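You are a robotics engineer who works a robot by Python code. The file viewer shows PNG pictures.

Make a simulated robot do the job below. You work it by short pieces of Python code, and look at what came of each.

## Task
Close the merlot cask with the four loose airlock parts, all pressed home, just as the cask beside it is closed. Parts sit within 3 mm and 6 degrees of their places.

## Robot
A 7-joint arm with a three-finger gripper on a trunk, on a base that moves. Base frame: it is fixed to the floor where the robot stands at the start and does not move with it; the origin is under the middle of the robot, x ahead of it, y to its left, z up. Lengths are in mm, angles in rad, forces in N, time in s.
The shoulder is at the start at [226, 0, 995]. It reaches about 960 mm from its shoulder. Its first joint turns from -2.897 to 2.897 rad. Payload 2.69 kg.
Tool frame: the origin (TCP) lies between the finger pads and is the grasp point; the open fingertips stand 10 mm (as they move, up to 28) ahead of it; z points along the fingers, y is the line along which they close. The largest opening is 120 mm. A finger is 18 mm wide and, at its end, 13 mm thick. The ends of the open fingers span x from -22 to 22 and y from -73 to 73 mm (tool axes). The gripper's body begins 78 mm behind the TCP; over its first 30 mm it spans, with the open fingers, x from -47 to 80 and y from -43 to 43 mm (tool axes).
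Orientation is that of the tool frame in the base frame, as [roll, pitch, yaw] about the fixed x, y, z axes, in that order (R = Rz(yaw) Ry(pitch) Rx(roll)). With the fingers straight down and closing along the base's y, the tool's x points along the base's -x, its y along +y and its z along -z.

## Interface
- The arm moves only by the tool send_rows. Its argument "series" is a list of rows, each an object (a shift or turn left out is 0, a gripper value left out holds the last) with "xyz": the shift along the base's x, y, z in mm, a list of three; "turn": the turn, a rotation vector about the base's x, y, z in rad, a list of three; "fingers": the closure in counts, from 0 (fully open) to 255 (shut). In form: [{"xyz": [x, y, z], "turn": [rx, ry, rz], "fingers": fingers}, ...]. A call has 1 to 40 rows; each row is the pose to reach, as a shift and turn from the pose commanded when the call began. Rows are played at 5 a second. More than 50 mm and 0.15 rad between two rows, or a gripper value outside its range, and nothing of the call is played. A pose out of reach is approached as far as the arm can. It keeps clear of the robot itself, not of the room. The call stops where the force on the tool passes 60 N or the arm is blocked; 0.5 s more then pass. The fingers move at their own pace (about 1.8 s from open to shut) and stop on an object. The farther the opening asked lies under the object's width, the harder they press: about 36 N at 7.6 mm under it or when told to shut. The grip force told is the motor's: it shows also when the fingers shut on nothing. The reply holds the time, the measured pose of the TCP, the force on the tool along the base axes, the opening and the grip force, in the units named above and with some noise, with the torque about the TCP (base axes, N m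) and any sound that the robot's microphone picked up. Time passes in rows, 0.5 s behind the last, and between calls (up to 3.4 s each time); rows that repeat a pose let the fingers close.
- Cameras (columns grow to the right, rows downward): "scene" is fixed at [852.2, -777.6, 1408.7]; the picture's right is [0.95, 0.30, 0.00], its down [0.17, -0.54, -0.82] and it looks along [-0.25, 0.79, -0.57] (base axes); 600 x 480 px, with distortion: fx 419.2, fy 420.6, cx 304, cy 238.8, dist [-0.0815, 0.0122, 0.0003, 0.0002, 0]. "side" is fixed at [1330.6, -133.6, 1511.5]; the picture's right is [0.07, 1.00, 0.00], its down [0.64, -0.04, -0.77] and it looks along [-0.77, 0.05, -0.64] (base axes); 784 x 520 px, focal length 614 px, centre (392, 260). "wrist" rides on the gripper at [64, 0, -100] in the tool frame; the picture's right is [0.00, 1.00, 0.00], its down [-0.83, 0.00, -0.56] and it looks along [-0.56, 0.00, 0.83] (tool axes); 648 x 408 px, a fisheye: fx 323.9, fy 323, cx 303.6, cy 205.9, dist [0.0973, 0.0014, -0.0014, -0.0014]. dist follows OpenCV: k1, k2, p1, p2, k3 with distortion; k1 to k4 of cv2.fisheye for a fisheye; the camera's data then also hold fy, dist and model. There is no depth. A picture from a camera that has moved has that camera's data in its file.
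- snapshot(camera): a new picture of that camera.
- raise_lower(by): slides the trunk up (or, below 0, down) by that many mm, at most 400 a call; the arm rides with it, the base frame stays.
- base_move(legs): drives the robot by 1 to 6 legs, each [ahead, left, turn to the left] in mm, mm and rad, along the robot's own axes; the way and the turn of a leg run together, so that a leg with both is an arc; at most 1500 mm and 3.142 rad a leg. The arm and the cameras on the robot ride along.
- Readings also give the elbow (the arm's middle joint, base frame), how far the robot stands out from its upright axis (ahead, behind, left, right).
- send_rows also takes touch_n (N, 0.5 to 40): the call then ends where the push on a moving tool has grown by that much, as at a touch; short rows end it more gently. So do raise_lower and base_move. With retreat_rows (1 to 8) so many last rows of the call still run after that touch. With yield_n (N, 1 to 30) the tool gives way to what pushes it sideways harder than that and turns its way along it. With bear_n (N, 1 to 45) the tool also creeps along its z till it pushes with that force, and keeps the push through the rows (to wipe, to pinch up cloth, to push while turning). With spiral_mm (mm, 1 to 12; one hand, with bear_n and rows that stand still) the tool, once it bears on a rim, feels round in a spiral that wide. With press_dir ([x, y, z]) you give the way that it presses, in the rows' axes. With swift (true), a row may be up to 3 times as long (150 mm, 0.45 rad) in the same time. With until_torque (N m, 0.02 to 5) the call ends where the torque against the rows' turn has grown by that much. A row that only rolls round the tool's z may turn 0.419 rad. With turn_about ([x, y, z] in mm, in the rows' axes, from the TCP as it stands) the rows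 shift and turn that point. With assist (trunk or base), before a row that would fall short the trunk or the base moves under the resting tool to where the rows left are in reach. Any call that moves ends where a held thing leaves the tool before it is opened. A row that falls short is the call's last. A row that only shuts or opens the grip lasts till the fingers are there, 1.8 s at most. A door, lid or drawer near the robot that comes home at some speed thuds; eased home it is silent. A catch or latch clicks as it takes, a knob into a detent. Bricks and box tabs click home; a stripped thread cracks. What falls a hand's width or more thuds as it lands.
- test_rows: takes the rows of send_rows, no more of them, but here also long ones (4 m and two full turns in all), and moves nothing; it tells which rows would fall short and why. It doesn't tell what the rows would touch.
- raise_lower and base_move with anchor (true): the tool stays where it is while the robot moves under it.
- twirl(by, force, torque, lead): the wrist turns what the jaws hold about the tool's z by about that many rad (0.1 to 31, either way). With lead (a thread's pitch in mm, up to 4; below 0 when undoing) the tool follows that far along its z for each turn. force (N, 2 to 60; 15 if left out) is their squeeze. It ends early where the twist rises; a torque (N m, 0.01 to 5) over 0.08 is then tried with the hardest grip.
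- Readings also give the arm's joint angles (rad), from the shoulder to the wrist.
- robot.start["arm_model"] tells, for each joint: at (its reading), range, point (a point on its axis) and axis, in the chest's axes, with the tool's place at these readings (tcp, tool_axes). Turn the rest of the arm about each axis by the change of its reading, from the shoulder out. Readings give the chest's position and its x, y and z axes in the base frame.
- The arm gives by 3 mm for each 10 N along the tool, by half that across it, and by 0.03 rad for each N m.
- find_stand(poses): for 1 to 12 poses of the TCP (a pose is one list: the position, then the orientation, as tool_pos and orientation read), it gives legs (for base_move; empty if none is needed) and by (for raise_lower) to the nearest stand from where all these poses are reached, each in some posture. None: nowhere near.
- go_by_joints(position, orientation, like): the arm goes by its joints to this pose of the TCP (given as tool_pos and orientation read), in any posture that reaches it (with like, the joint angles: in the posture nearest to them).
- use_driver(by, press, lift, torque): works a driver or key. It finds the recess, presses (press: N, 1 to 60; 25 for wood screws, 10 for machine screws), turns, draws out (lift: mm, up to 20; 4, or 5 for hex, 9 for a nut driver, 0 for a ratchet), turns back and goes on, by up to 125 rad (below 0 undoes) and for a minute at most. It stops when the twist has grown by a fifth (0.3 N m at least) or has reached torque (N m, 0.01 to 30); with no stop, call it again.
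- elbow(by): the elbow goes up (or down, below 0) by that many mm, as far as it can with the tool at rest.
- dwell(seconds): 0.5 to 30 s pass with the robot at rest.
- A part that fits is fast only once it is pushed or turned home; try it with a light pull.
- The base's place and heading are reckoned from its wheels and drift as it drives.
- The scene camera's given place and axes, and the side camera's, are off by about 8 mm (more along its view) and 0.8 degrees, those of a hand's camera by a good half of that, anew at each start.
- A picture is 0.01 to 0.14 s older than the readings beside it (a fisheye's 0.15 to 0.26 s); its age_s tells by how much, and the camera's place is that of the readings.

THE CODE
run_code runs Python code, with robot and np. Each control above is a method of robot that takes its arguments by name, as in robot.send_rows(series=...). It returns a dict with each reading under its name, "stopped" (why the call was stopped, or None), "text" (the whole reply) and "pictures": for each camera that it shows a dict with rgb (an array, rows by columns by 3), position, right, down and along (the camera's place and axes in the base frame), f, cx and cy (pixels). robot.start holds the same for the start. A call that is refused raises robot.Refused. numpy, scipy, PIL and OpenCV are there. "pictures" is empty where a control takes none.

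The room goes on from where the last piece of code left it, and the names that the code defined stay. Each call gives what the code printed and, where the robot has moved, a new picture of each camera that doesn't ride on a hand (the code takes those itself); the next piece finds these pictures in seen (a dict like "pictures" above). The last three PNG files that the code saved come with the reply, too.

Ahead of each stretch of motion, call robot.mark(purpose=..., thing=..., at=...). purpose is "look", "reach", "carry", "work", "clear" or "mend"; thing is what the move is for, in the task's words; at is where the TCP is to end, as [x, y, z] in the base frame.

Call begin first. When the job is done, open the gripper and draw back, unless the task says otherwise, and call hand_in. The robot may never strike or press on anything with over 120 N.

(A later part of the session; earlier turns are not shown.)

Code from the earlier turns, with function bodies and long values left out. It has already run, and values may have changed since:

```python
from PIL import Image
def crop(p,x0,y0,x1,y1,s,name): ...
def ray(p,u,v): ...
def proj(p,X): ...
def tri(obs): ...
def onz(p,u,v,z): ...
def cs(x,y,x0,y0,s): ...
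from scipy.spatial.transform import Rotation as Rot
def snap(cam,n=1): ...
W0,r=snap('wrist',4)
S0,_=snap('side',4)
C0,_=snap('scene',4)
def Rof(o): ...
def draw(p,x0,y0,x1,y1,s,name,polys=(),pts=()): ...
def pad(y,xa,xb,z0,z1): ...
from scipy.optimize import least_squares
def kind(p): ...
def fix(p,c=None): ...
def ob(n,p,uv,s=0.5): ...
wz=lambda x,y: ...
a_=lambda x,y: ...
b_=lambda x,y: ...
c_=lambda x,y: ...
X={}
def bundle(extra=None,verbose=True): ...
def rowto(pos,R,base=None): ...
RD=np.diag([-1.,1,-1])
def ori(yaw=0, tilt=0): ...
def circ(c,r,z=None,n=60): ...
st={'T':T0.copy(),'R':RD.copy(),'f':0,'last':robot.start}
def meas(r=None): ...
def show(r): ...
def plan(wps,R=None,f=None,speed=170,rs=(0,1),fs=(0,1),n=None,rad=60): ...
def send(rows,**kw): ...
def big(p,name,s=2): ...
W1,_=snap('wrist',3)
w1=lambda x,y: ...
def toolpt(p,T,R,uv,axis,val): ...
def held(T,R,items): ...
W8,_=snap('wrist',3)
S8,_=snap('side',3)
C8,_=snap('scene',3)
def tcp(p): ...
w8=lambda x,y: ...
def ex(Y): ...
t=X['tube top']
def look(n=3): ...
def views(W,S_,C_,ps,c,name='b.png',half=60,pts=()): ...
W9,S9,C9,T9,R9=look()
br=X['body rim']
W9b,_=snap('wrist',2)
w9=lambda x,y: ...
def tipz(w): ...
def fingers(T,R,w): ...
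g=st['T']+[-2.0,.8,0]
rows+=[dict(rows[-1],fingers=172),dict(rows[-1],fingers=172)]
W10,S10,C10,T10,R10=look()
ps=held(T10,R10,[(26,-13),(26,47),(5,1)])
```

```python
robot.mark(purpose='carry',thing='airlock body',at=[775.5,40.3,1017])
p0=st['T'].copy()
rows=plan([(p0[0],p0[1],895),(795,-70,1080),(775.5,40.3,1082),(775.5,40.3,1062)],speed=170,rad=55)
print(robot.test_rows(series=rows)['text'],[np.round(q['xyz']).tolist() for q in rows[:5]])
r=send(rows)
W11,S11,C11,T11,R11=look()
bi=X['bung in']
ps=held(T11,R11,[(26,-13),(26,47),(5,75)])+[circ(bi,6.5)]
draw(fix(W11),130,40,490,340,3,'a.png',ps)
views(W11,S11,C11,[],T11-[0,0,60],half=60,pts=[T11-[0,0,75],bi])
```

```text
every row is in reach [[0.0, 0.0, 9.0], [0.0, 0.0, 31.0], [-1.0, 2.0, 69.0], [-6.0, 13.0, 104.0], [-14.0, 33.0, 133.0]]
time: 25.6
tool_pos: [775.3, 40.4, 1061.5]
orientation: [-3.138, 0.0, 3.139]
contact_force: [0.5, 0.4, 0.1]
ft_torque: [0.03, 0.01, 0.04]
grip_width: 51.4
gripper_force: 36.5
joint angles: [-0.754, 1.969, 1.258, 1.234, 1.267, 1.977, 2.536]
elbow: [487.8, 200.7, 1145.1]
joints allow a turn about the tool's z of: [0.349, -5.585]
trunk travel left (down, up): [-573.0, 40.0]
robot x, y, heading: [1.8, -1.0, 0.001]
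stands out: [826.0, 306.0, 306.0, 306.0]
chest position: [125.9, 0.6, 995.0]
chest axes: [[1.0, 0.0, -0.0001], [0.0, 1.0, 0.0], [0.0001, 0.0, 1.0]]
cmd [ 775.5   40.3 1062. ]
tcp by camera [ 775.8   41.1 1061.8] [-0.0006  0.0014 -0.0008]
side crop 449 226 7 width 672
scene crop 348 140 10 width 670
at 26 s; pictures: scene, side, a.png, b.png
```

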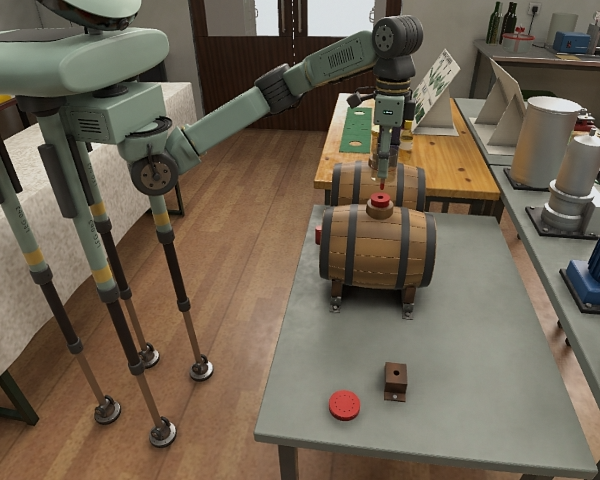

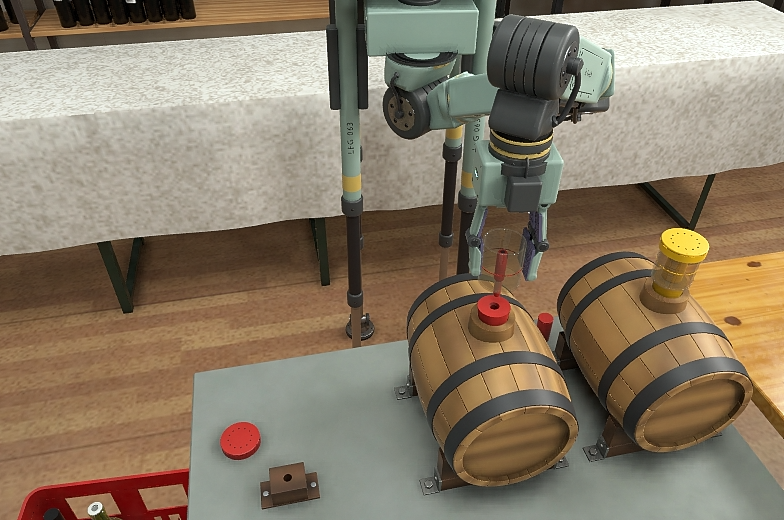

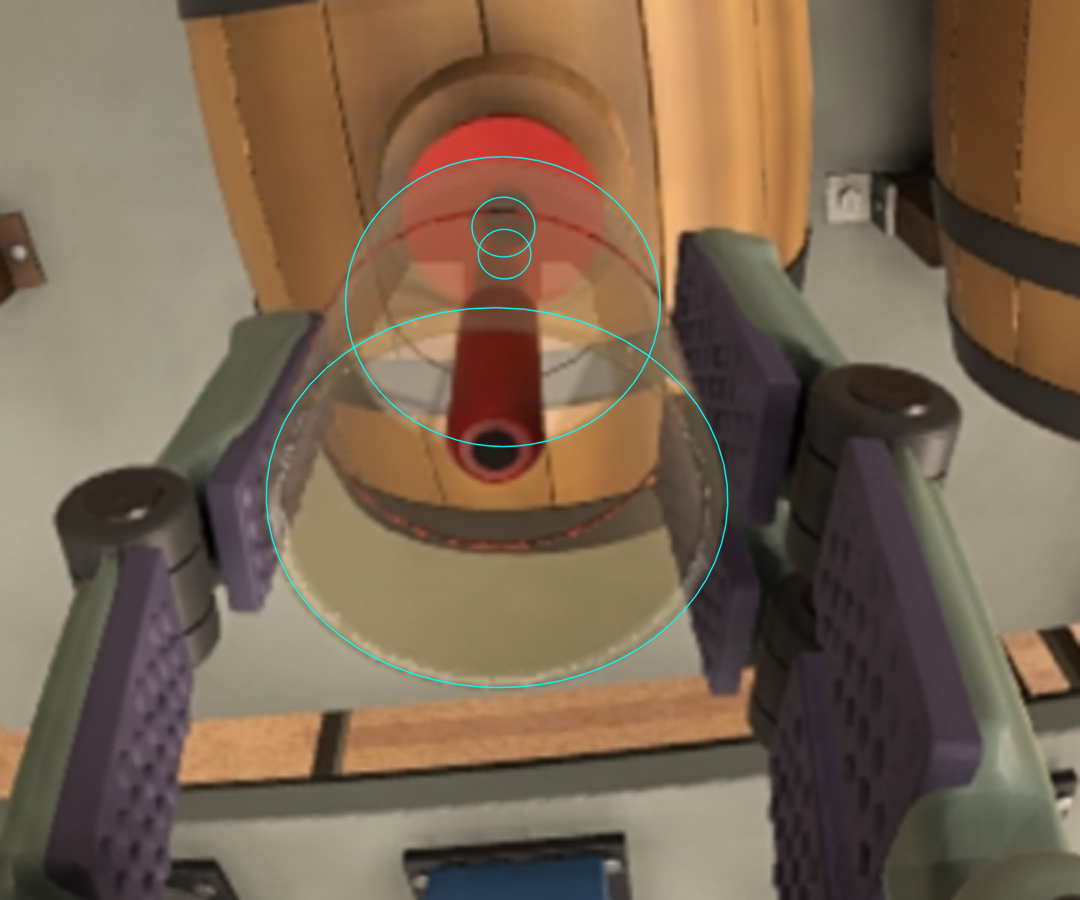

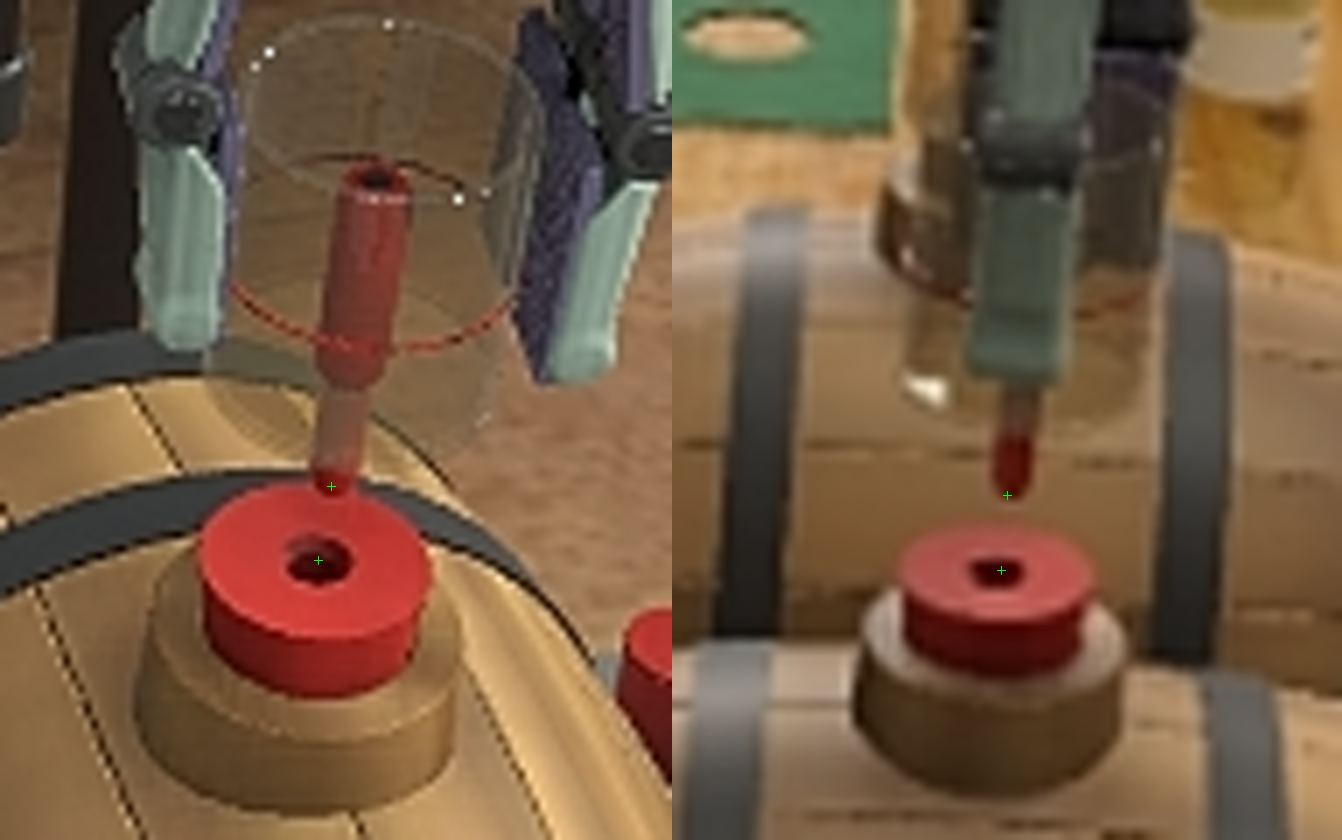

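```python
a=tri([(fix(S11),*cs(331,483,449,226,7)),(fix(C11),*cs(1012-672,491,348,140,10))])
b=tri([(fix(S11),*cs(318,561,449,226,7)),(fix(C11),*cs(997-672,571,348,140,10))])
c=tri([(fix(S11),*cs(377,179,449,226,7)),(fix(W11),*cs(496,451,130,40,3))])
print(a,b,c,a[0]-b[0])
print(onz(fix(W11),*cs(503,220,130,40,3),bi[2]))
crop(W11,260,70,335,160,12,'a.png')
```

```text
(array([776.8,  40.6, 988.3]), [0.1, 0.1]) (array([775.5,  40.9, 968. ]), [0.2, 0.2]) (array([ 776.3,   40.8, 1058.4]), [0.0, 0.0]) [ 1.3 -0.3 20.3]
[774.67717586  40.64017285 968.7312625 ]
at 26 s; pictures: a.png
```

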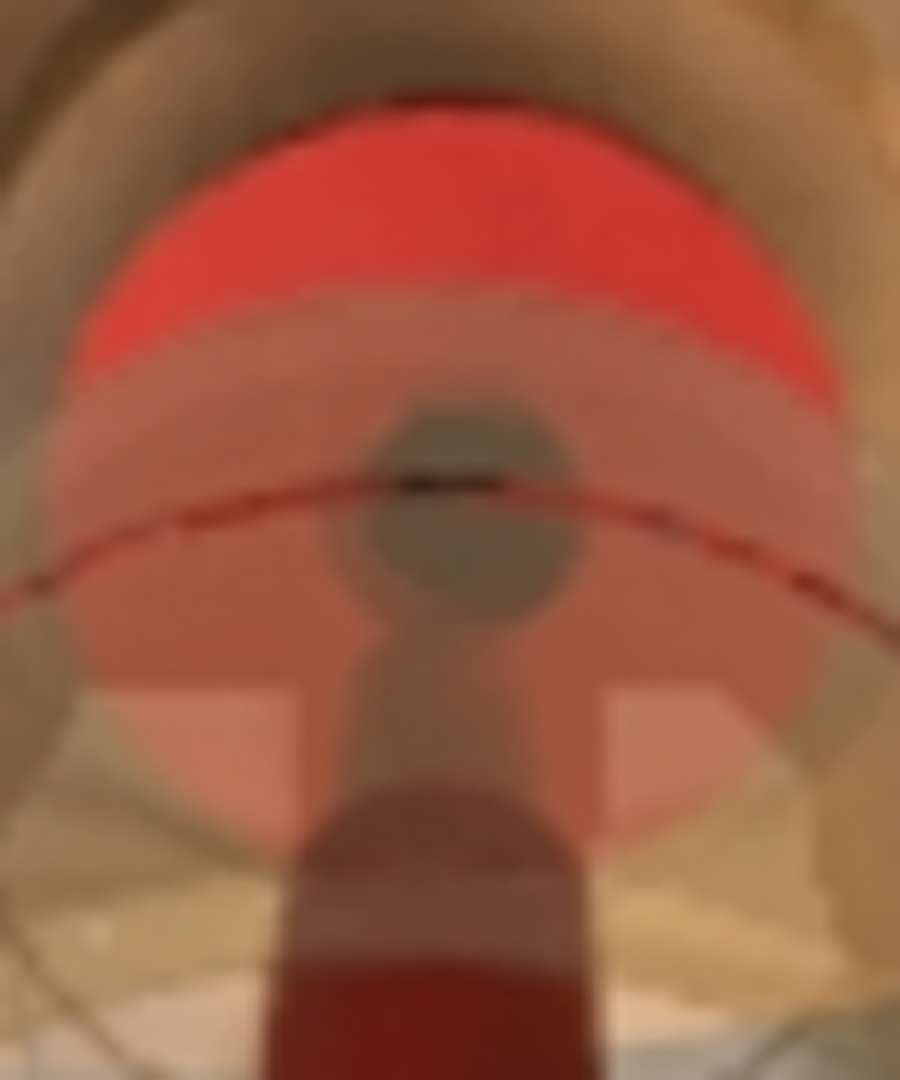

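```python
robot.mark(purpose='work',thing='airlock body',at=[774.3,40.7,1016])
rows=[{'xyz':[-1.2,.4,float(-z)]} for z in [5,10,15,20,25,30,35,40,44,47,50,53]]
r=send(rows,touch_n=8)
W12,S12,C12,T12,R12=look()
ps=held(T12,R12,[(26,-13),(26,47)])
draw(fix(W12),130,80,490,380,3,'a.png',ps)
views(W12,S12,C12,[],T12-[0,0,30],half=60,pts=[bi])
```

```text
time: 28.7
tool_pos: [773.8, 40.4, 1015.3]
orientation: [-3.136, 0.006, 3.14]
contact_force: [0.0, -0.5, 1.2]
ft_torque: [0.03, -0.03, 0.0]
grip_width: 51.4
gripper_force: 35.8
joint angles: [-0.799, 1.901, 1.278, 1.356, 1.293, 1.908, 2.491]
elbow: [483.5, 214.5, 1119.7]
joints allow a turn about the tool's z of: [0.524, -5.585]
trunk travel left (down, up): [-572.0, 41.0]
robot x, y, heading: [1.8, -1.0, 0.001]
stands out: [824.0, 306.0, 306.0, 306.0]
chest position: [125.8, 0.6, 994.9]
chest axes: [[1.0, 0.0, 0.0], [0.0, 1.0, 0.0001], [0.0, -0.0001, 1.0]]
heard: snap
stopped in row 12: the force on the tool changed by as much as was asked; the commanded pose now lies on the row's line, as far along as the tool got
cmd [ 773.8   40.4 1015.3]
tcp by camera [ 773.9   40.5 1015.9] [-0.0047 -0.0055 -0.0017]
side crop 447 234 7 width 672
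scene crop 346 147 10 width 670
at 29 s; pictures: scene, side, a.png, b.png
```

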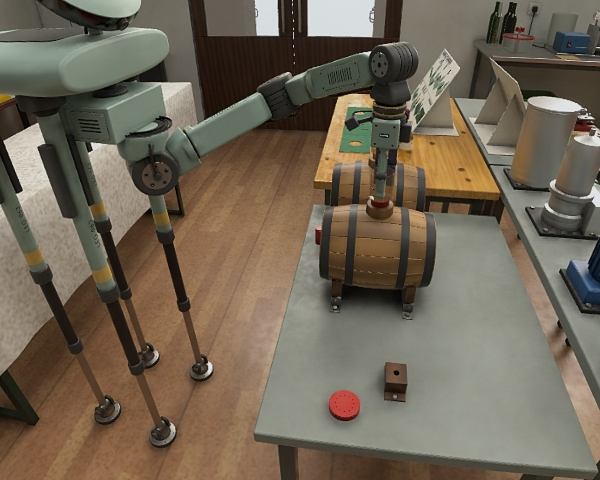

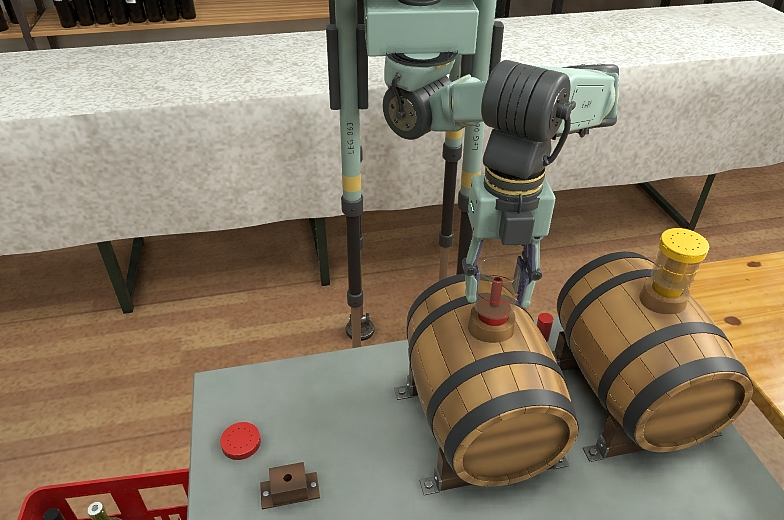

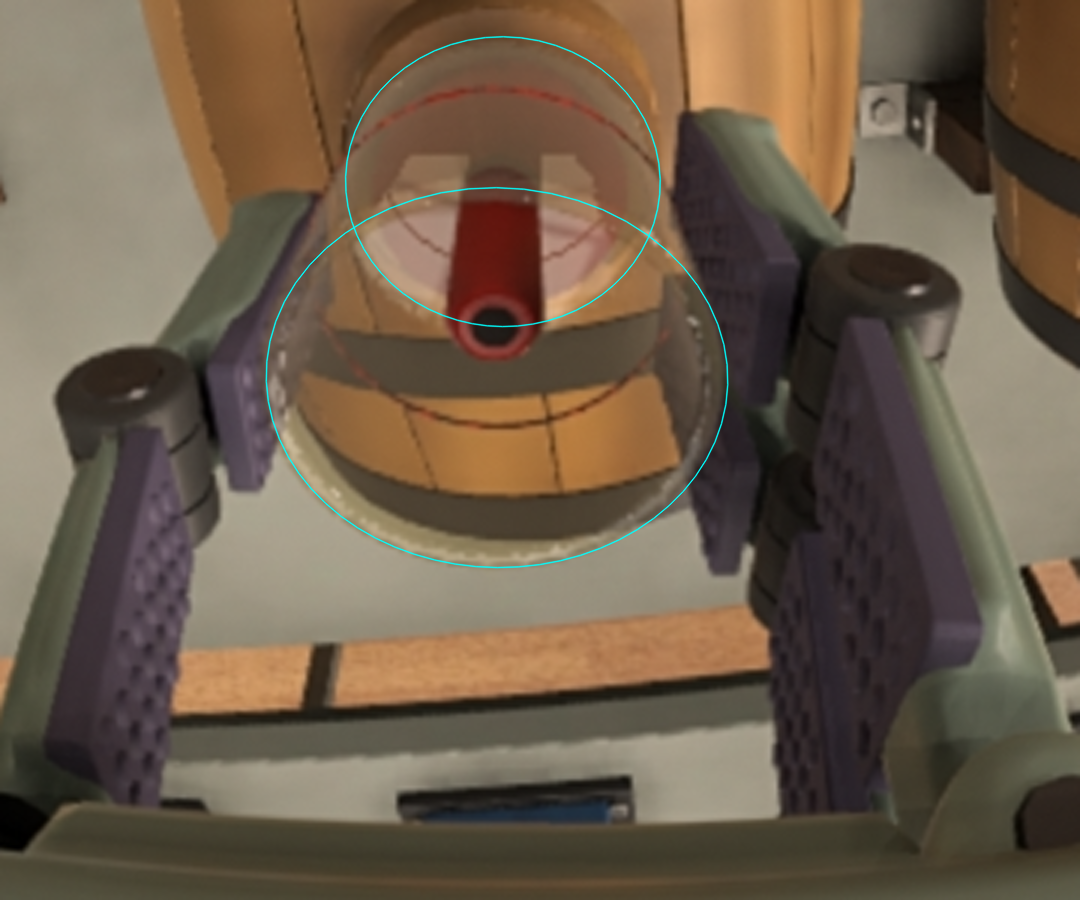

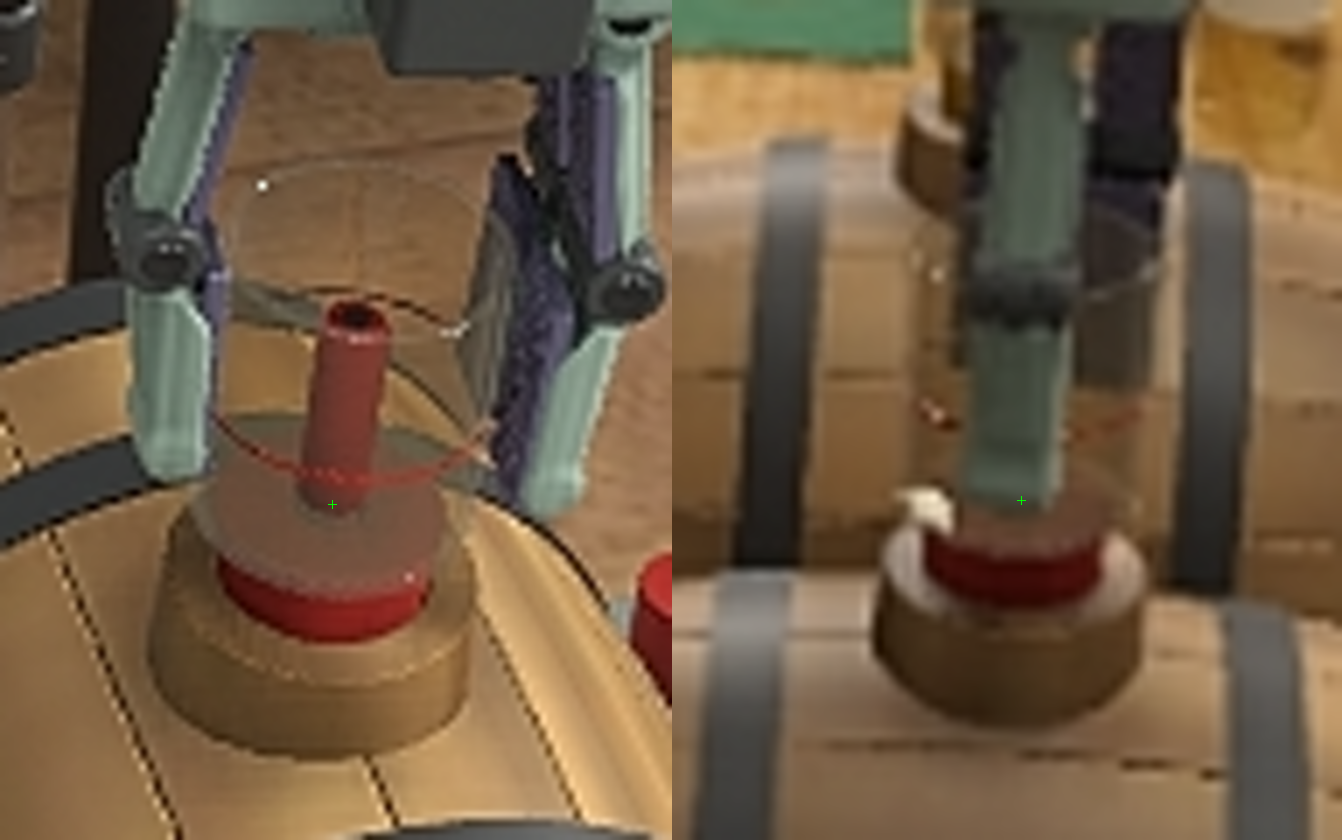

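```python
c1=X['hole'][:2];c2=X['yellow lid'][:2]
bv=(c2-c1)/np.linalg.norm(c2-c1);av=np.array([bv[1],-bv[0]]);print(av,np.degrees(np.arctan2(av[1],av[0])))
def ring(c,a,r,z,n=80):
    t=np.linspace(0,2*np.pi,n+1)
    xy=c+a*av+np.outer(r*np.cos(t),bv);return np.c_[xy,z+r*np.sin(t)]
# outer edge of the rear rim of cask 1 in the side picture, front rims in the wrist pictures
e1=[cs(x,y,380,260,4) for x,y in [(292,825),(330,735),(385,672),(478,618),(580,587),(680,585),(760,615),(794,680),(765,765),(690,830),(600,875),(515,897),(430,903),(335,880)]]
e2=[cs(x,y,0,0,2) for x,y in [(996,290),(1020,252),(1090,236),(1160,239),(1240,256),(1030,352),(1110,407),(1225,455)]]
e3=[cs(x,y,0,0,2) for x,y in [(1176,478),(1195,452),(1235,449),(1280,463),(1200,530),(1250,572),(1290,585)]]
def fe(x):
    L,r,z=x;res=[]
    for p,c,a,E in [(S0,c1,L,e1),(W1,c1,-L,e2),(W0,c2,-L,e3)]:
        q=proj(fix(p),ring(c,a,r,z,1500))
        res+=[np.linalg.norm(q-e,axis=1).min() for e in E]
    return res
s=least_squares(fe,[127,80,835],diff_step=1e-3);print(s.x,np.round(s.fun,1));CL,CR,CZ=s.x
ps=[ring(c,a,CR,CZ) for c in(c1,c2) for a in(-CL,CL)]+[circ(X['bell'],13),circ(X['bell'],13,716)]
draw(fix(S0),380,220,784,520,3,'a.png',ps);draw(fix(C0),290,140,460,310,6,'b.png',ps);draw(fix(W1),450,30,648,300,4,'c.png',ps)
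d=X['bell'][:2]-c2;print('bell rel cask2',d@av,d@bv)
```

```text
[0.98910397 0.14721866] 8.465777782287496
[124.56660737  83.65990392 836.6802814 ] [0.6 1.7 0.1 0.2 0.1 1.1 1.7 0.1 2.7 2.5 2.  1.  0.4 0.2 2.2 0.8 0.1 0.3
 0.3 1.3 1.7 0.4 0.1 0.7 1.9 2.9 0.2 1.5 0.1]
bell rel cask2 -151.46063437348678 -81.33108939385025
at 29 s; pictures: a.png, b.png, c.png
```

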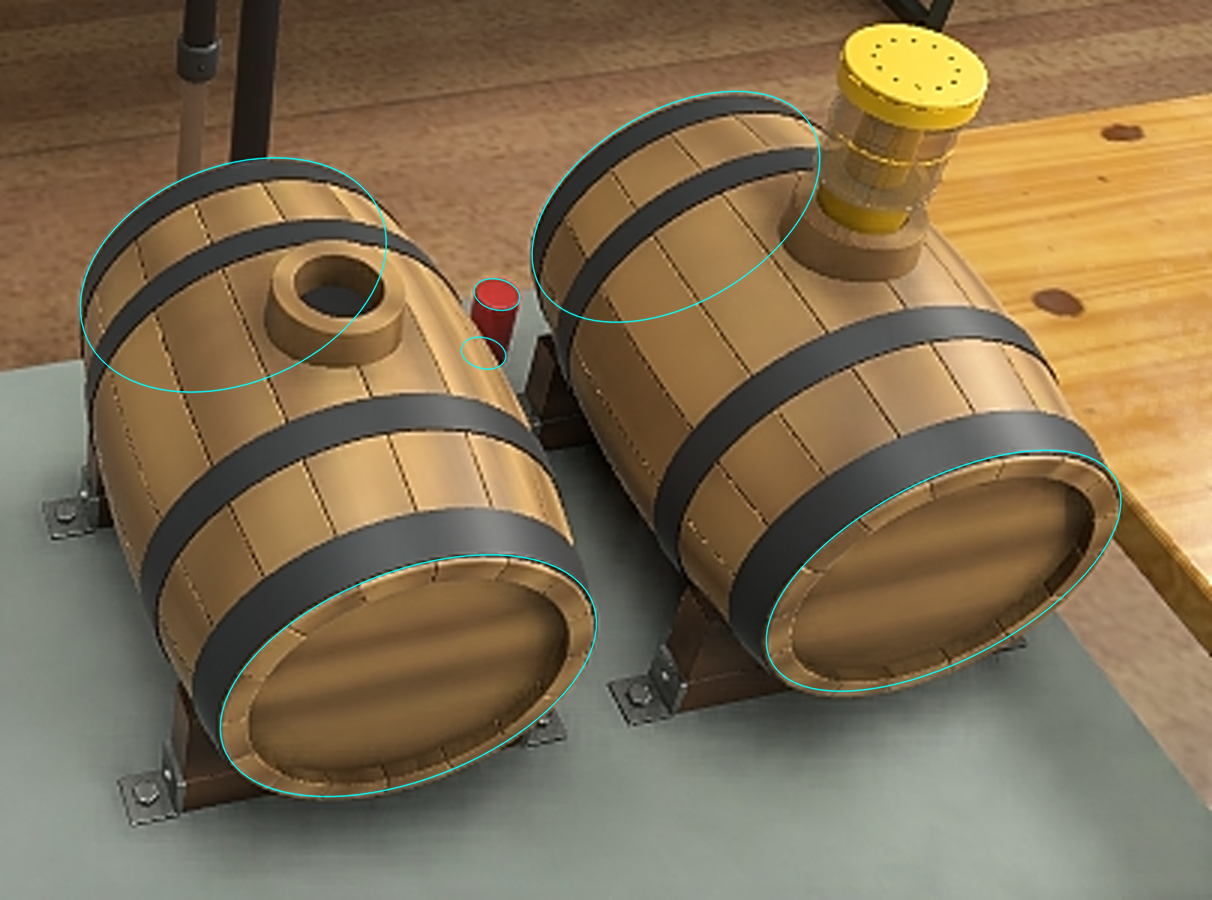

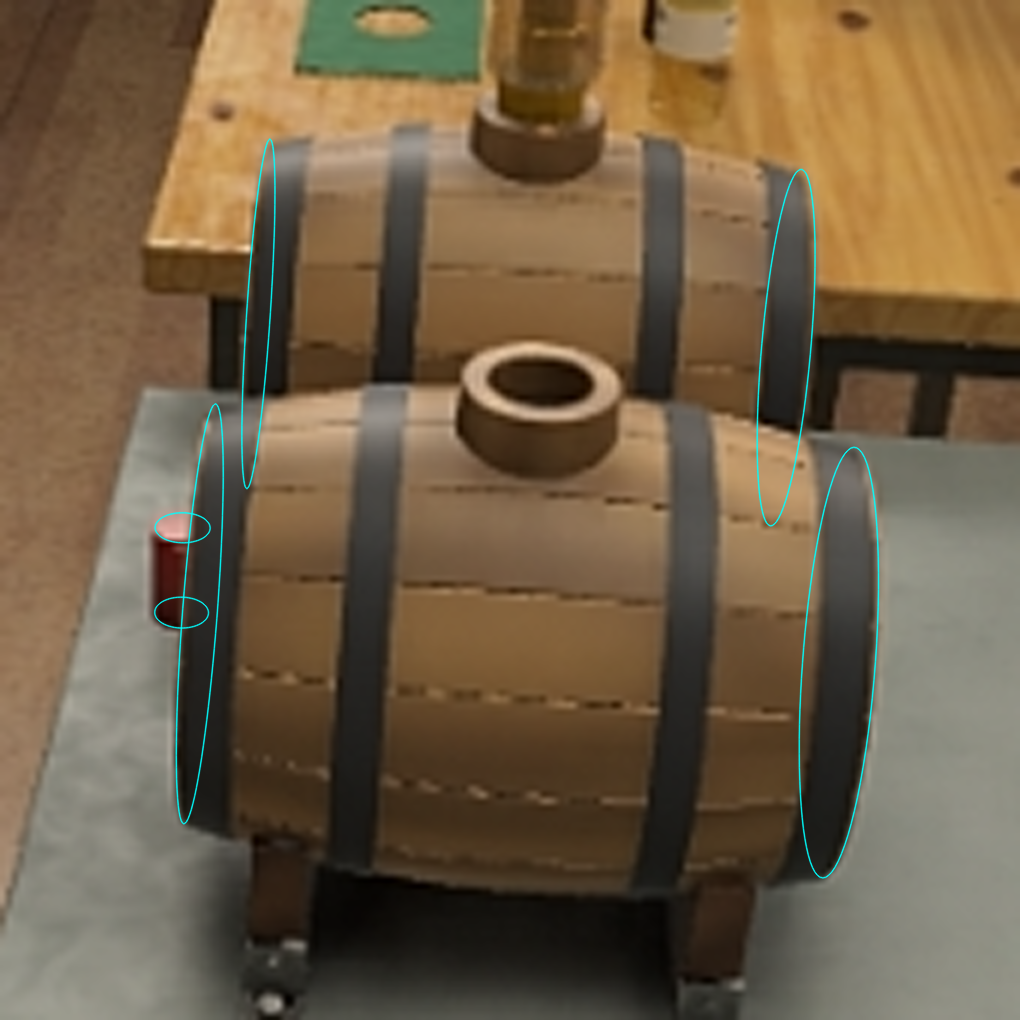

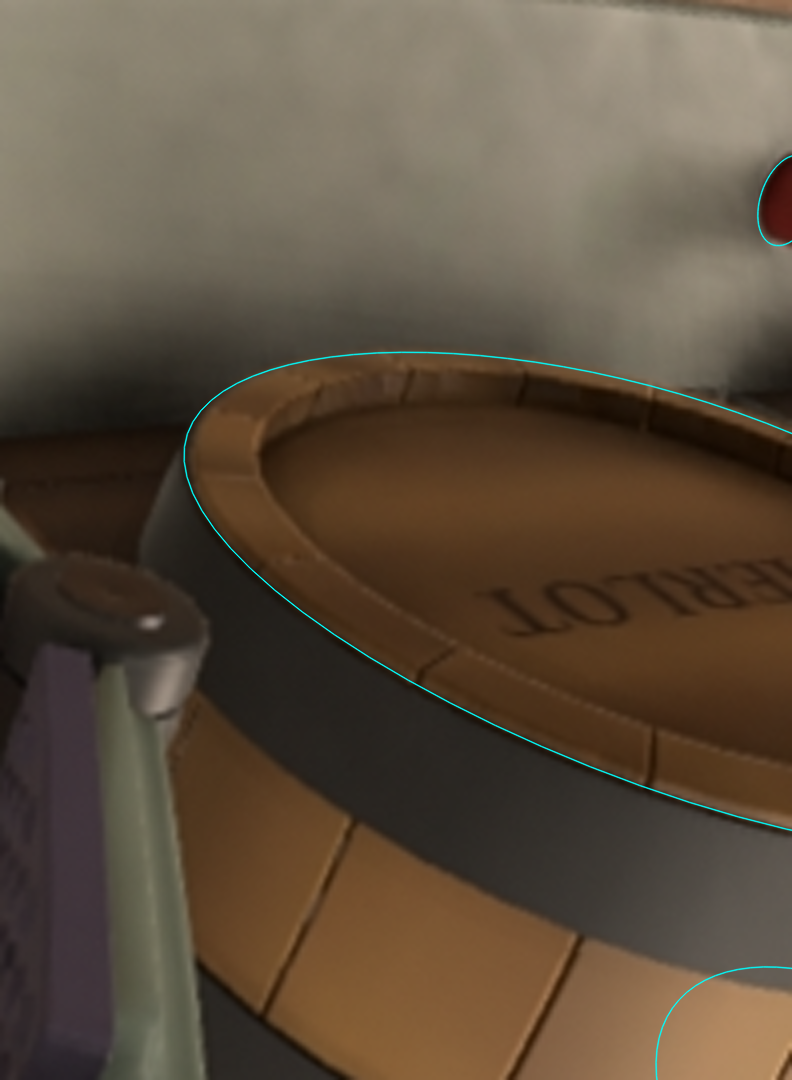

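```python
st['T']=np.array([774.3,40.7,1015.5]);st['R']=RD.copy()
RB=ori(0.148,0.30);zb=RB[:,2]
be=X['bell'].copy()
G=be-[0,0,6.5]-21.6*zb;print('grasp',G)
pre=G-70*zb
rel=[{'xyz':[0,0,0],'fingers':112}]
st['f']=112
rows=rel+plan([(774.3,40.7,1092),(650,135,1050),(553,180,925),pre],R=RB,f=150,speed=190,rs=(.2,.8),fs=(.3,.8),rad=40)
print(len(rows),[np.round(q['xyz']).tolist() for q in rows[:7]])
full=rows+[rowto(G,RB,(st['T'],st['R'])),rowto(G-150*zb,RB,(st['T'],st['R'])),rowto((600,170,1040),RB,(st['T'],st['R'])),rowto((768,40,1110),RB,(st['T'],st['R'])),rowto((768,40,1065),RB,(st['T'],st['R']))]
tr=robot.test_rows(series=full)['text'];print(tr)
if tr.startswith('every'):
    robot.mark(purpose='clear',thing='airlock body',at=[774,41,1075])
    robot.mark(purpose='reach',thing='airlock bell (inner cap)',at=[float(a) for a in G])
    r=send(rows)
    W13,S13,C13,T13,R13=look()
    ps=[circ(be,13),circ(be,13,716),ring(c2,-CL,CR,CZ),ring(c1,-CL,CR,CZ)]
    draw(fix(W13),0,0,648,408,2,'a.png',ps)
    views(W13,S13,C13,ps[:2],be+[0,0,40],half=65)
    views(W13,S13,C13,[],bi+[0,0,25],name='c.png',half=60)
```

```text
grasp [594.75934897 187.3154414  778.90558043]
15 [[0, 0, 0], [0.0, 0.0, 9.0], [0.0, 0.0, 33.0], [-11.0, 9.0, 67.0], [-42.0, 32.0, 62.0], [-72.0, 54.0, 52.0], [-102.0, 77.0, 42.0]]
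every row is in reach
time: 32.5
tool_pos: [574.3, 184.5, 846.3]
orientation: [-3.14, 0.302, -2.997]
contact_force: [-0.3, -0.1, -1.2]
ft_torque: [0.0, 0.01, -0.03]
grip_width: 48.8
gripper_force: 0.0
joint angles: [-1.731, 1.562, 1.323, 2.367, 1.611, 1.532, 2.363]
elbow: [200.5, 361.3, 1002.7]
joints allow a turn about the tool's z of: [0.524, -5.411]
trunk travel left (down, up): [-572.0, 41.0]
robot x, y, heading: [1.8, -1.0, 0.001]
stands out: [599.0, 306.0, 428.0, 306.0]
chest position: [125.8, 0.6, 994.7]
chest axes: [[1.0, 0.0, 0.0], [0.0, 1.0, 0.0], [0.0, 0.0, 1.0]]
cmd [574.3 184.3 845.8]
tcp by camera [574.  184.8 845.8] [ 0.0196 -0.3013  0.1438]
side crop 496 235 7 width 728
scene crop 284 170 10 width 720
side crop 448 231 7 width 672
scene crop 347 144 10 width 670
at 33 s; pictures: scene, side, a.png, b.png, c.png
```

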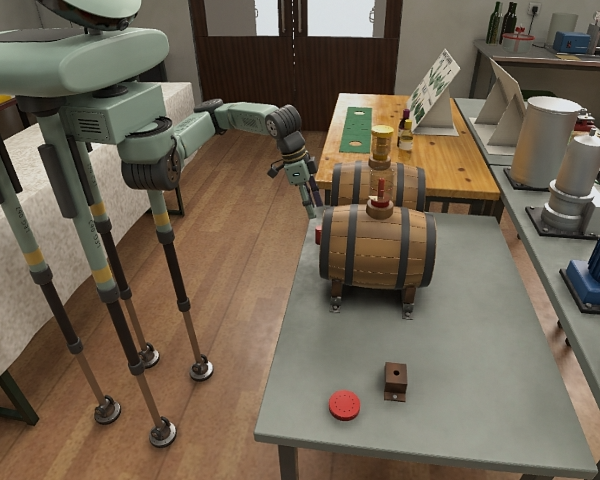

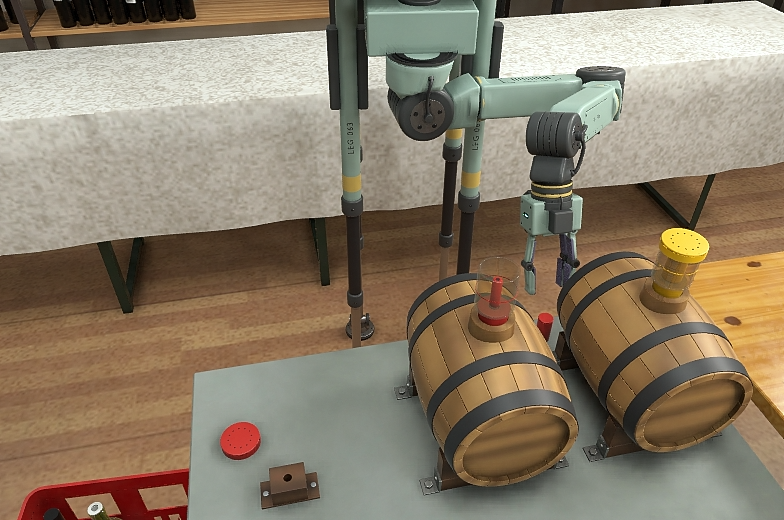

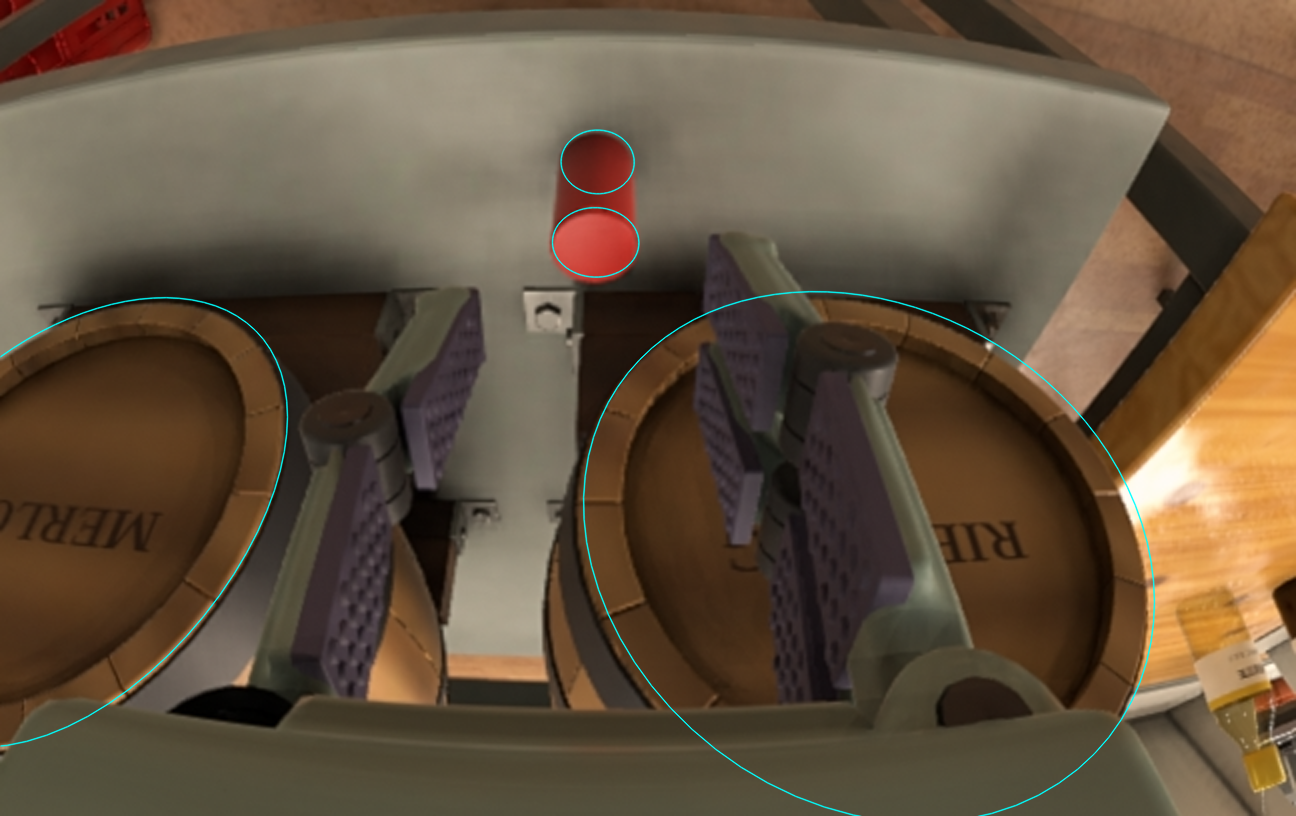

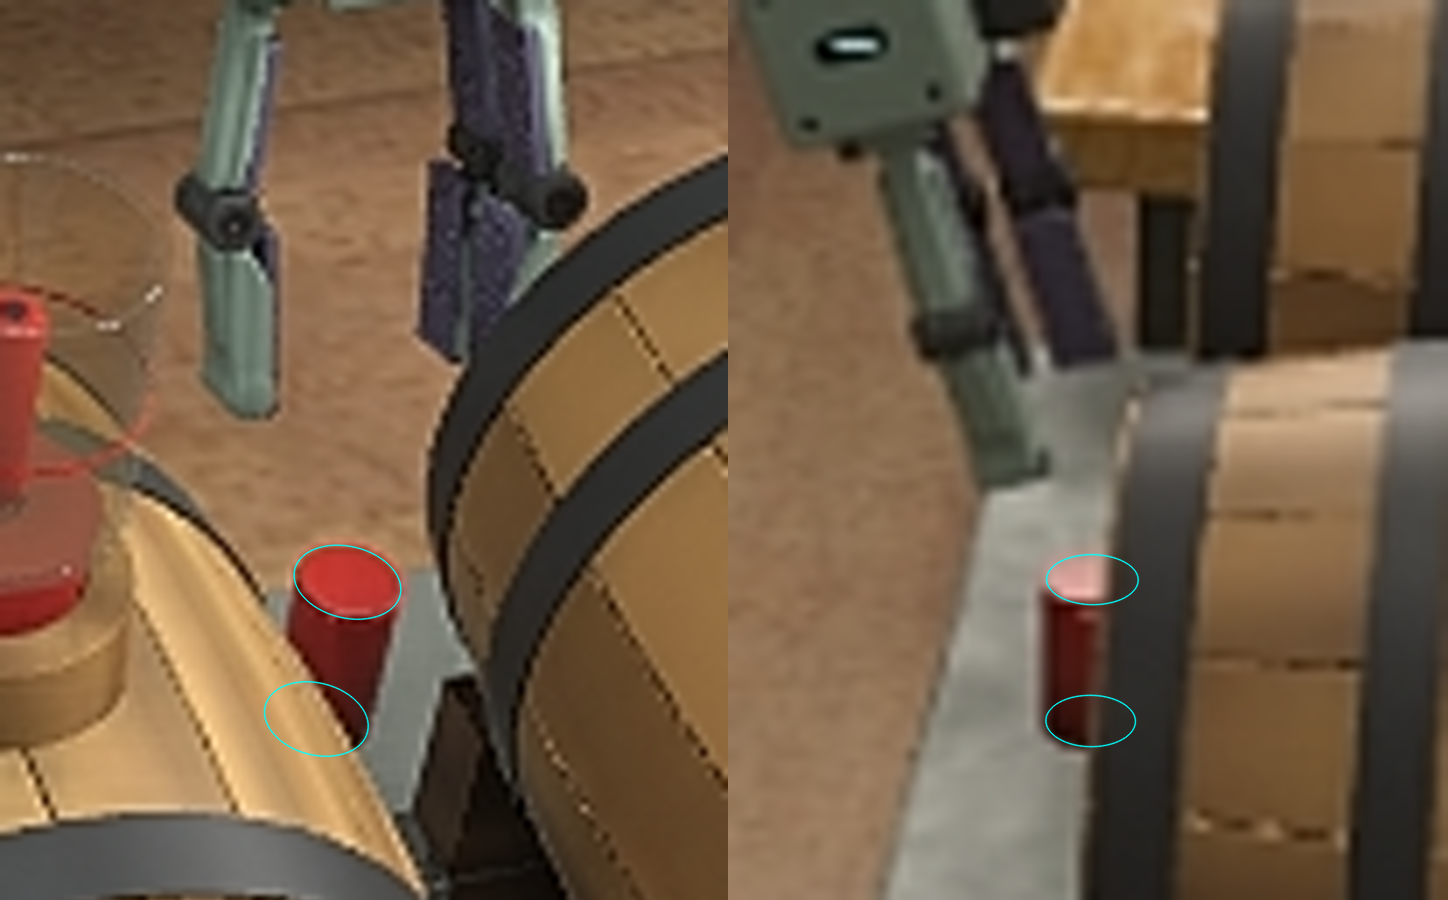

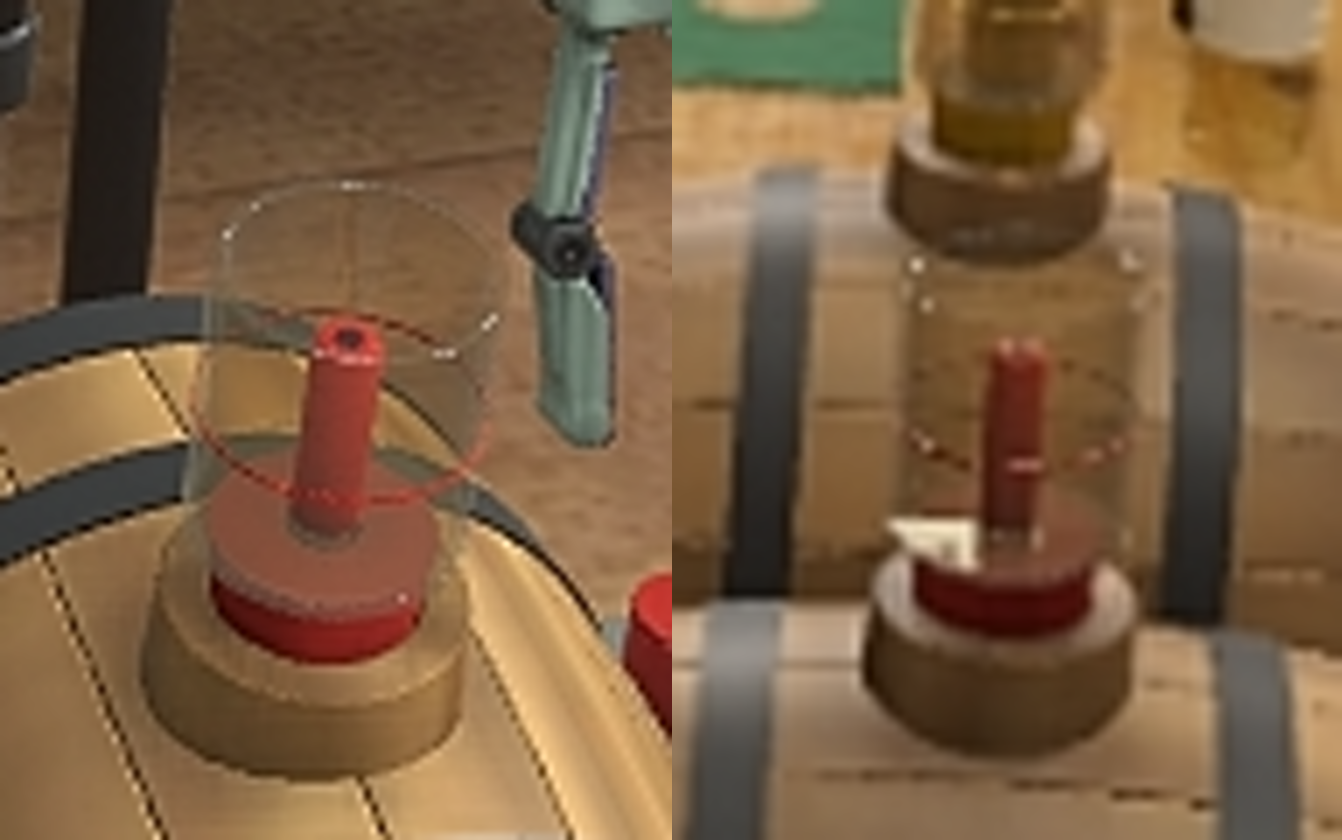

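```python
crop(W13,265,55,335,150,10,'a.png')
nb=tri([(fix(W13),*cs(594,248,0,0,2)),(fix(S13),*cs(348,581,496,235,7))]);print(nb)
tt=tri([(fix(S13),*cs(349,339,448,231,7)),(fix(C13),*cs(1021-672,350,347,144,10))]);print('tube top now',tt)
be=nb[0]
G=be-[0,0,6.5]-21.6*zb
for q in [(-47,43,-78),(-47,18,-78),(-47,43,-108),(-22,38,28),(-22,42,-25)]:
    p=G+RB@np.array(q);d=p[:2]-c2;print(q,'gap to end plane',round(-CL-d@av,1),'radial',round(np.hypot(d@bv,p[2]-CZ),1))
```

```text
(array([602. , 188.1, 765.9]), [0.0, 0.0])
tube top now (array([ 774.4,   40.4, 1012.3]), [0.2, 0.2])
(-47, 43, -78) gap to end plane 10.5 radial 50.0
(-47, 18, -78) gap to end plane 10.5 radial 71.1
(-47, 43, -108) gap to end plane 19.4 radial 71.7
(-22, 38, 28) gap to end plane 3.1 radial 88.4
(-22, 42, -25) gap to end plane 18.8 radial 47.5
at 33 s; pictures: a.png
```

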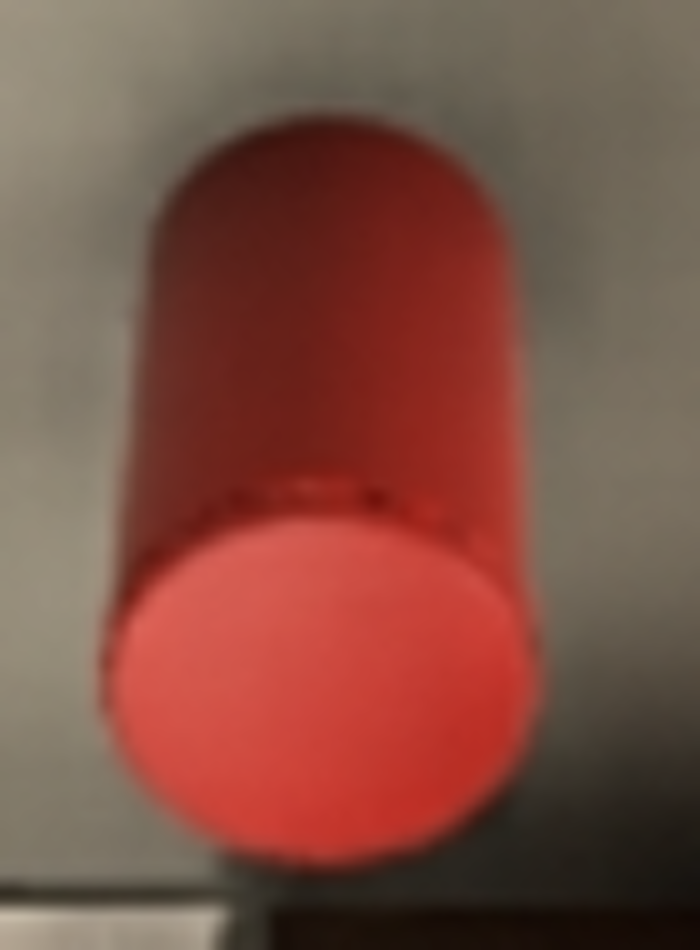

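```python
r=send(plan([G],f=170,speed=75))
W14,S14,C14,T14,R14=look()
ps=[circ(be,13),circ(be,13,716)]
draw(fix(W14),200,80,420,280,5,'a.png',ps)
views(W14,S14,C14,ps+fingers(T14,R14,r['grip_width']),be+[0,0,40],half=65)
print('bell top in tool',toolpt(W14,T14,R14,proj(fix(W14),be)[0],2,15.4))
```

```text
time: 34.4
tool_pos: [594.3, 187.8, 779.5]
orientation: [-3.139, 0.301, -2.997]
contact_force: [0.0, 0.0, 0.5]
ft_torque: [0.01, -0.01, -0.01]
grip_width: 40.4
gripper_force: 0.1
joint angles: [-1.7, 1.497, 1.508, 2.332, 1.789, 1.45, 2.365]
elbow: [215.1, 360.9, 972.8]
joints allow a turn about the tool's z of: [0.698, -5.585]
trunk travel left (down, up): [-572.0, 41.0]
robot x, y, heading: [1.8, -1.0, 0.001]
stands out: [620.0, 306.0, 429.0, 306.0]
chest position: [125.8, 0.6, 994.7]
chest axes: [[1.0, 0.0, 0.0], [0.0, 1.0, 0.0], [0.0, 0.0, 1.0]]
cmd [595.7 187.2 780. ]
tcp by camera [594.7 188.4 779.1] [ 0.019  -0.2991  0.1438]
side crop 497 235 7 width 728
scene crop 284 170 10 width 720
bell top in tool [-3.3 -1.4 15.4]
at 34 s; pictures: scene, side, a.png, b.png
```

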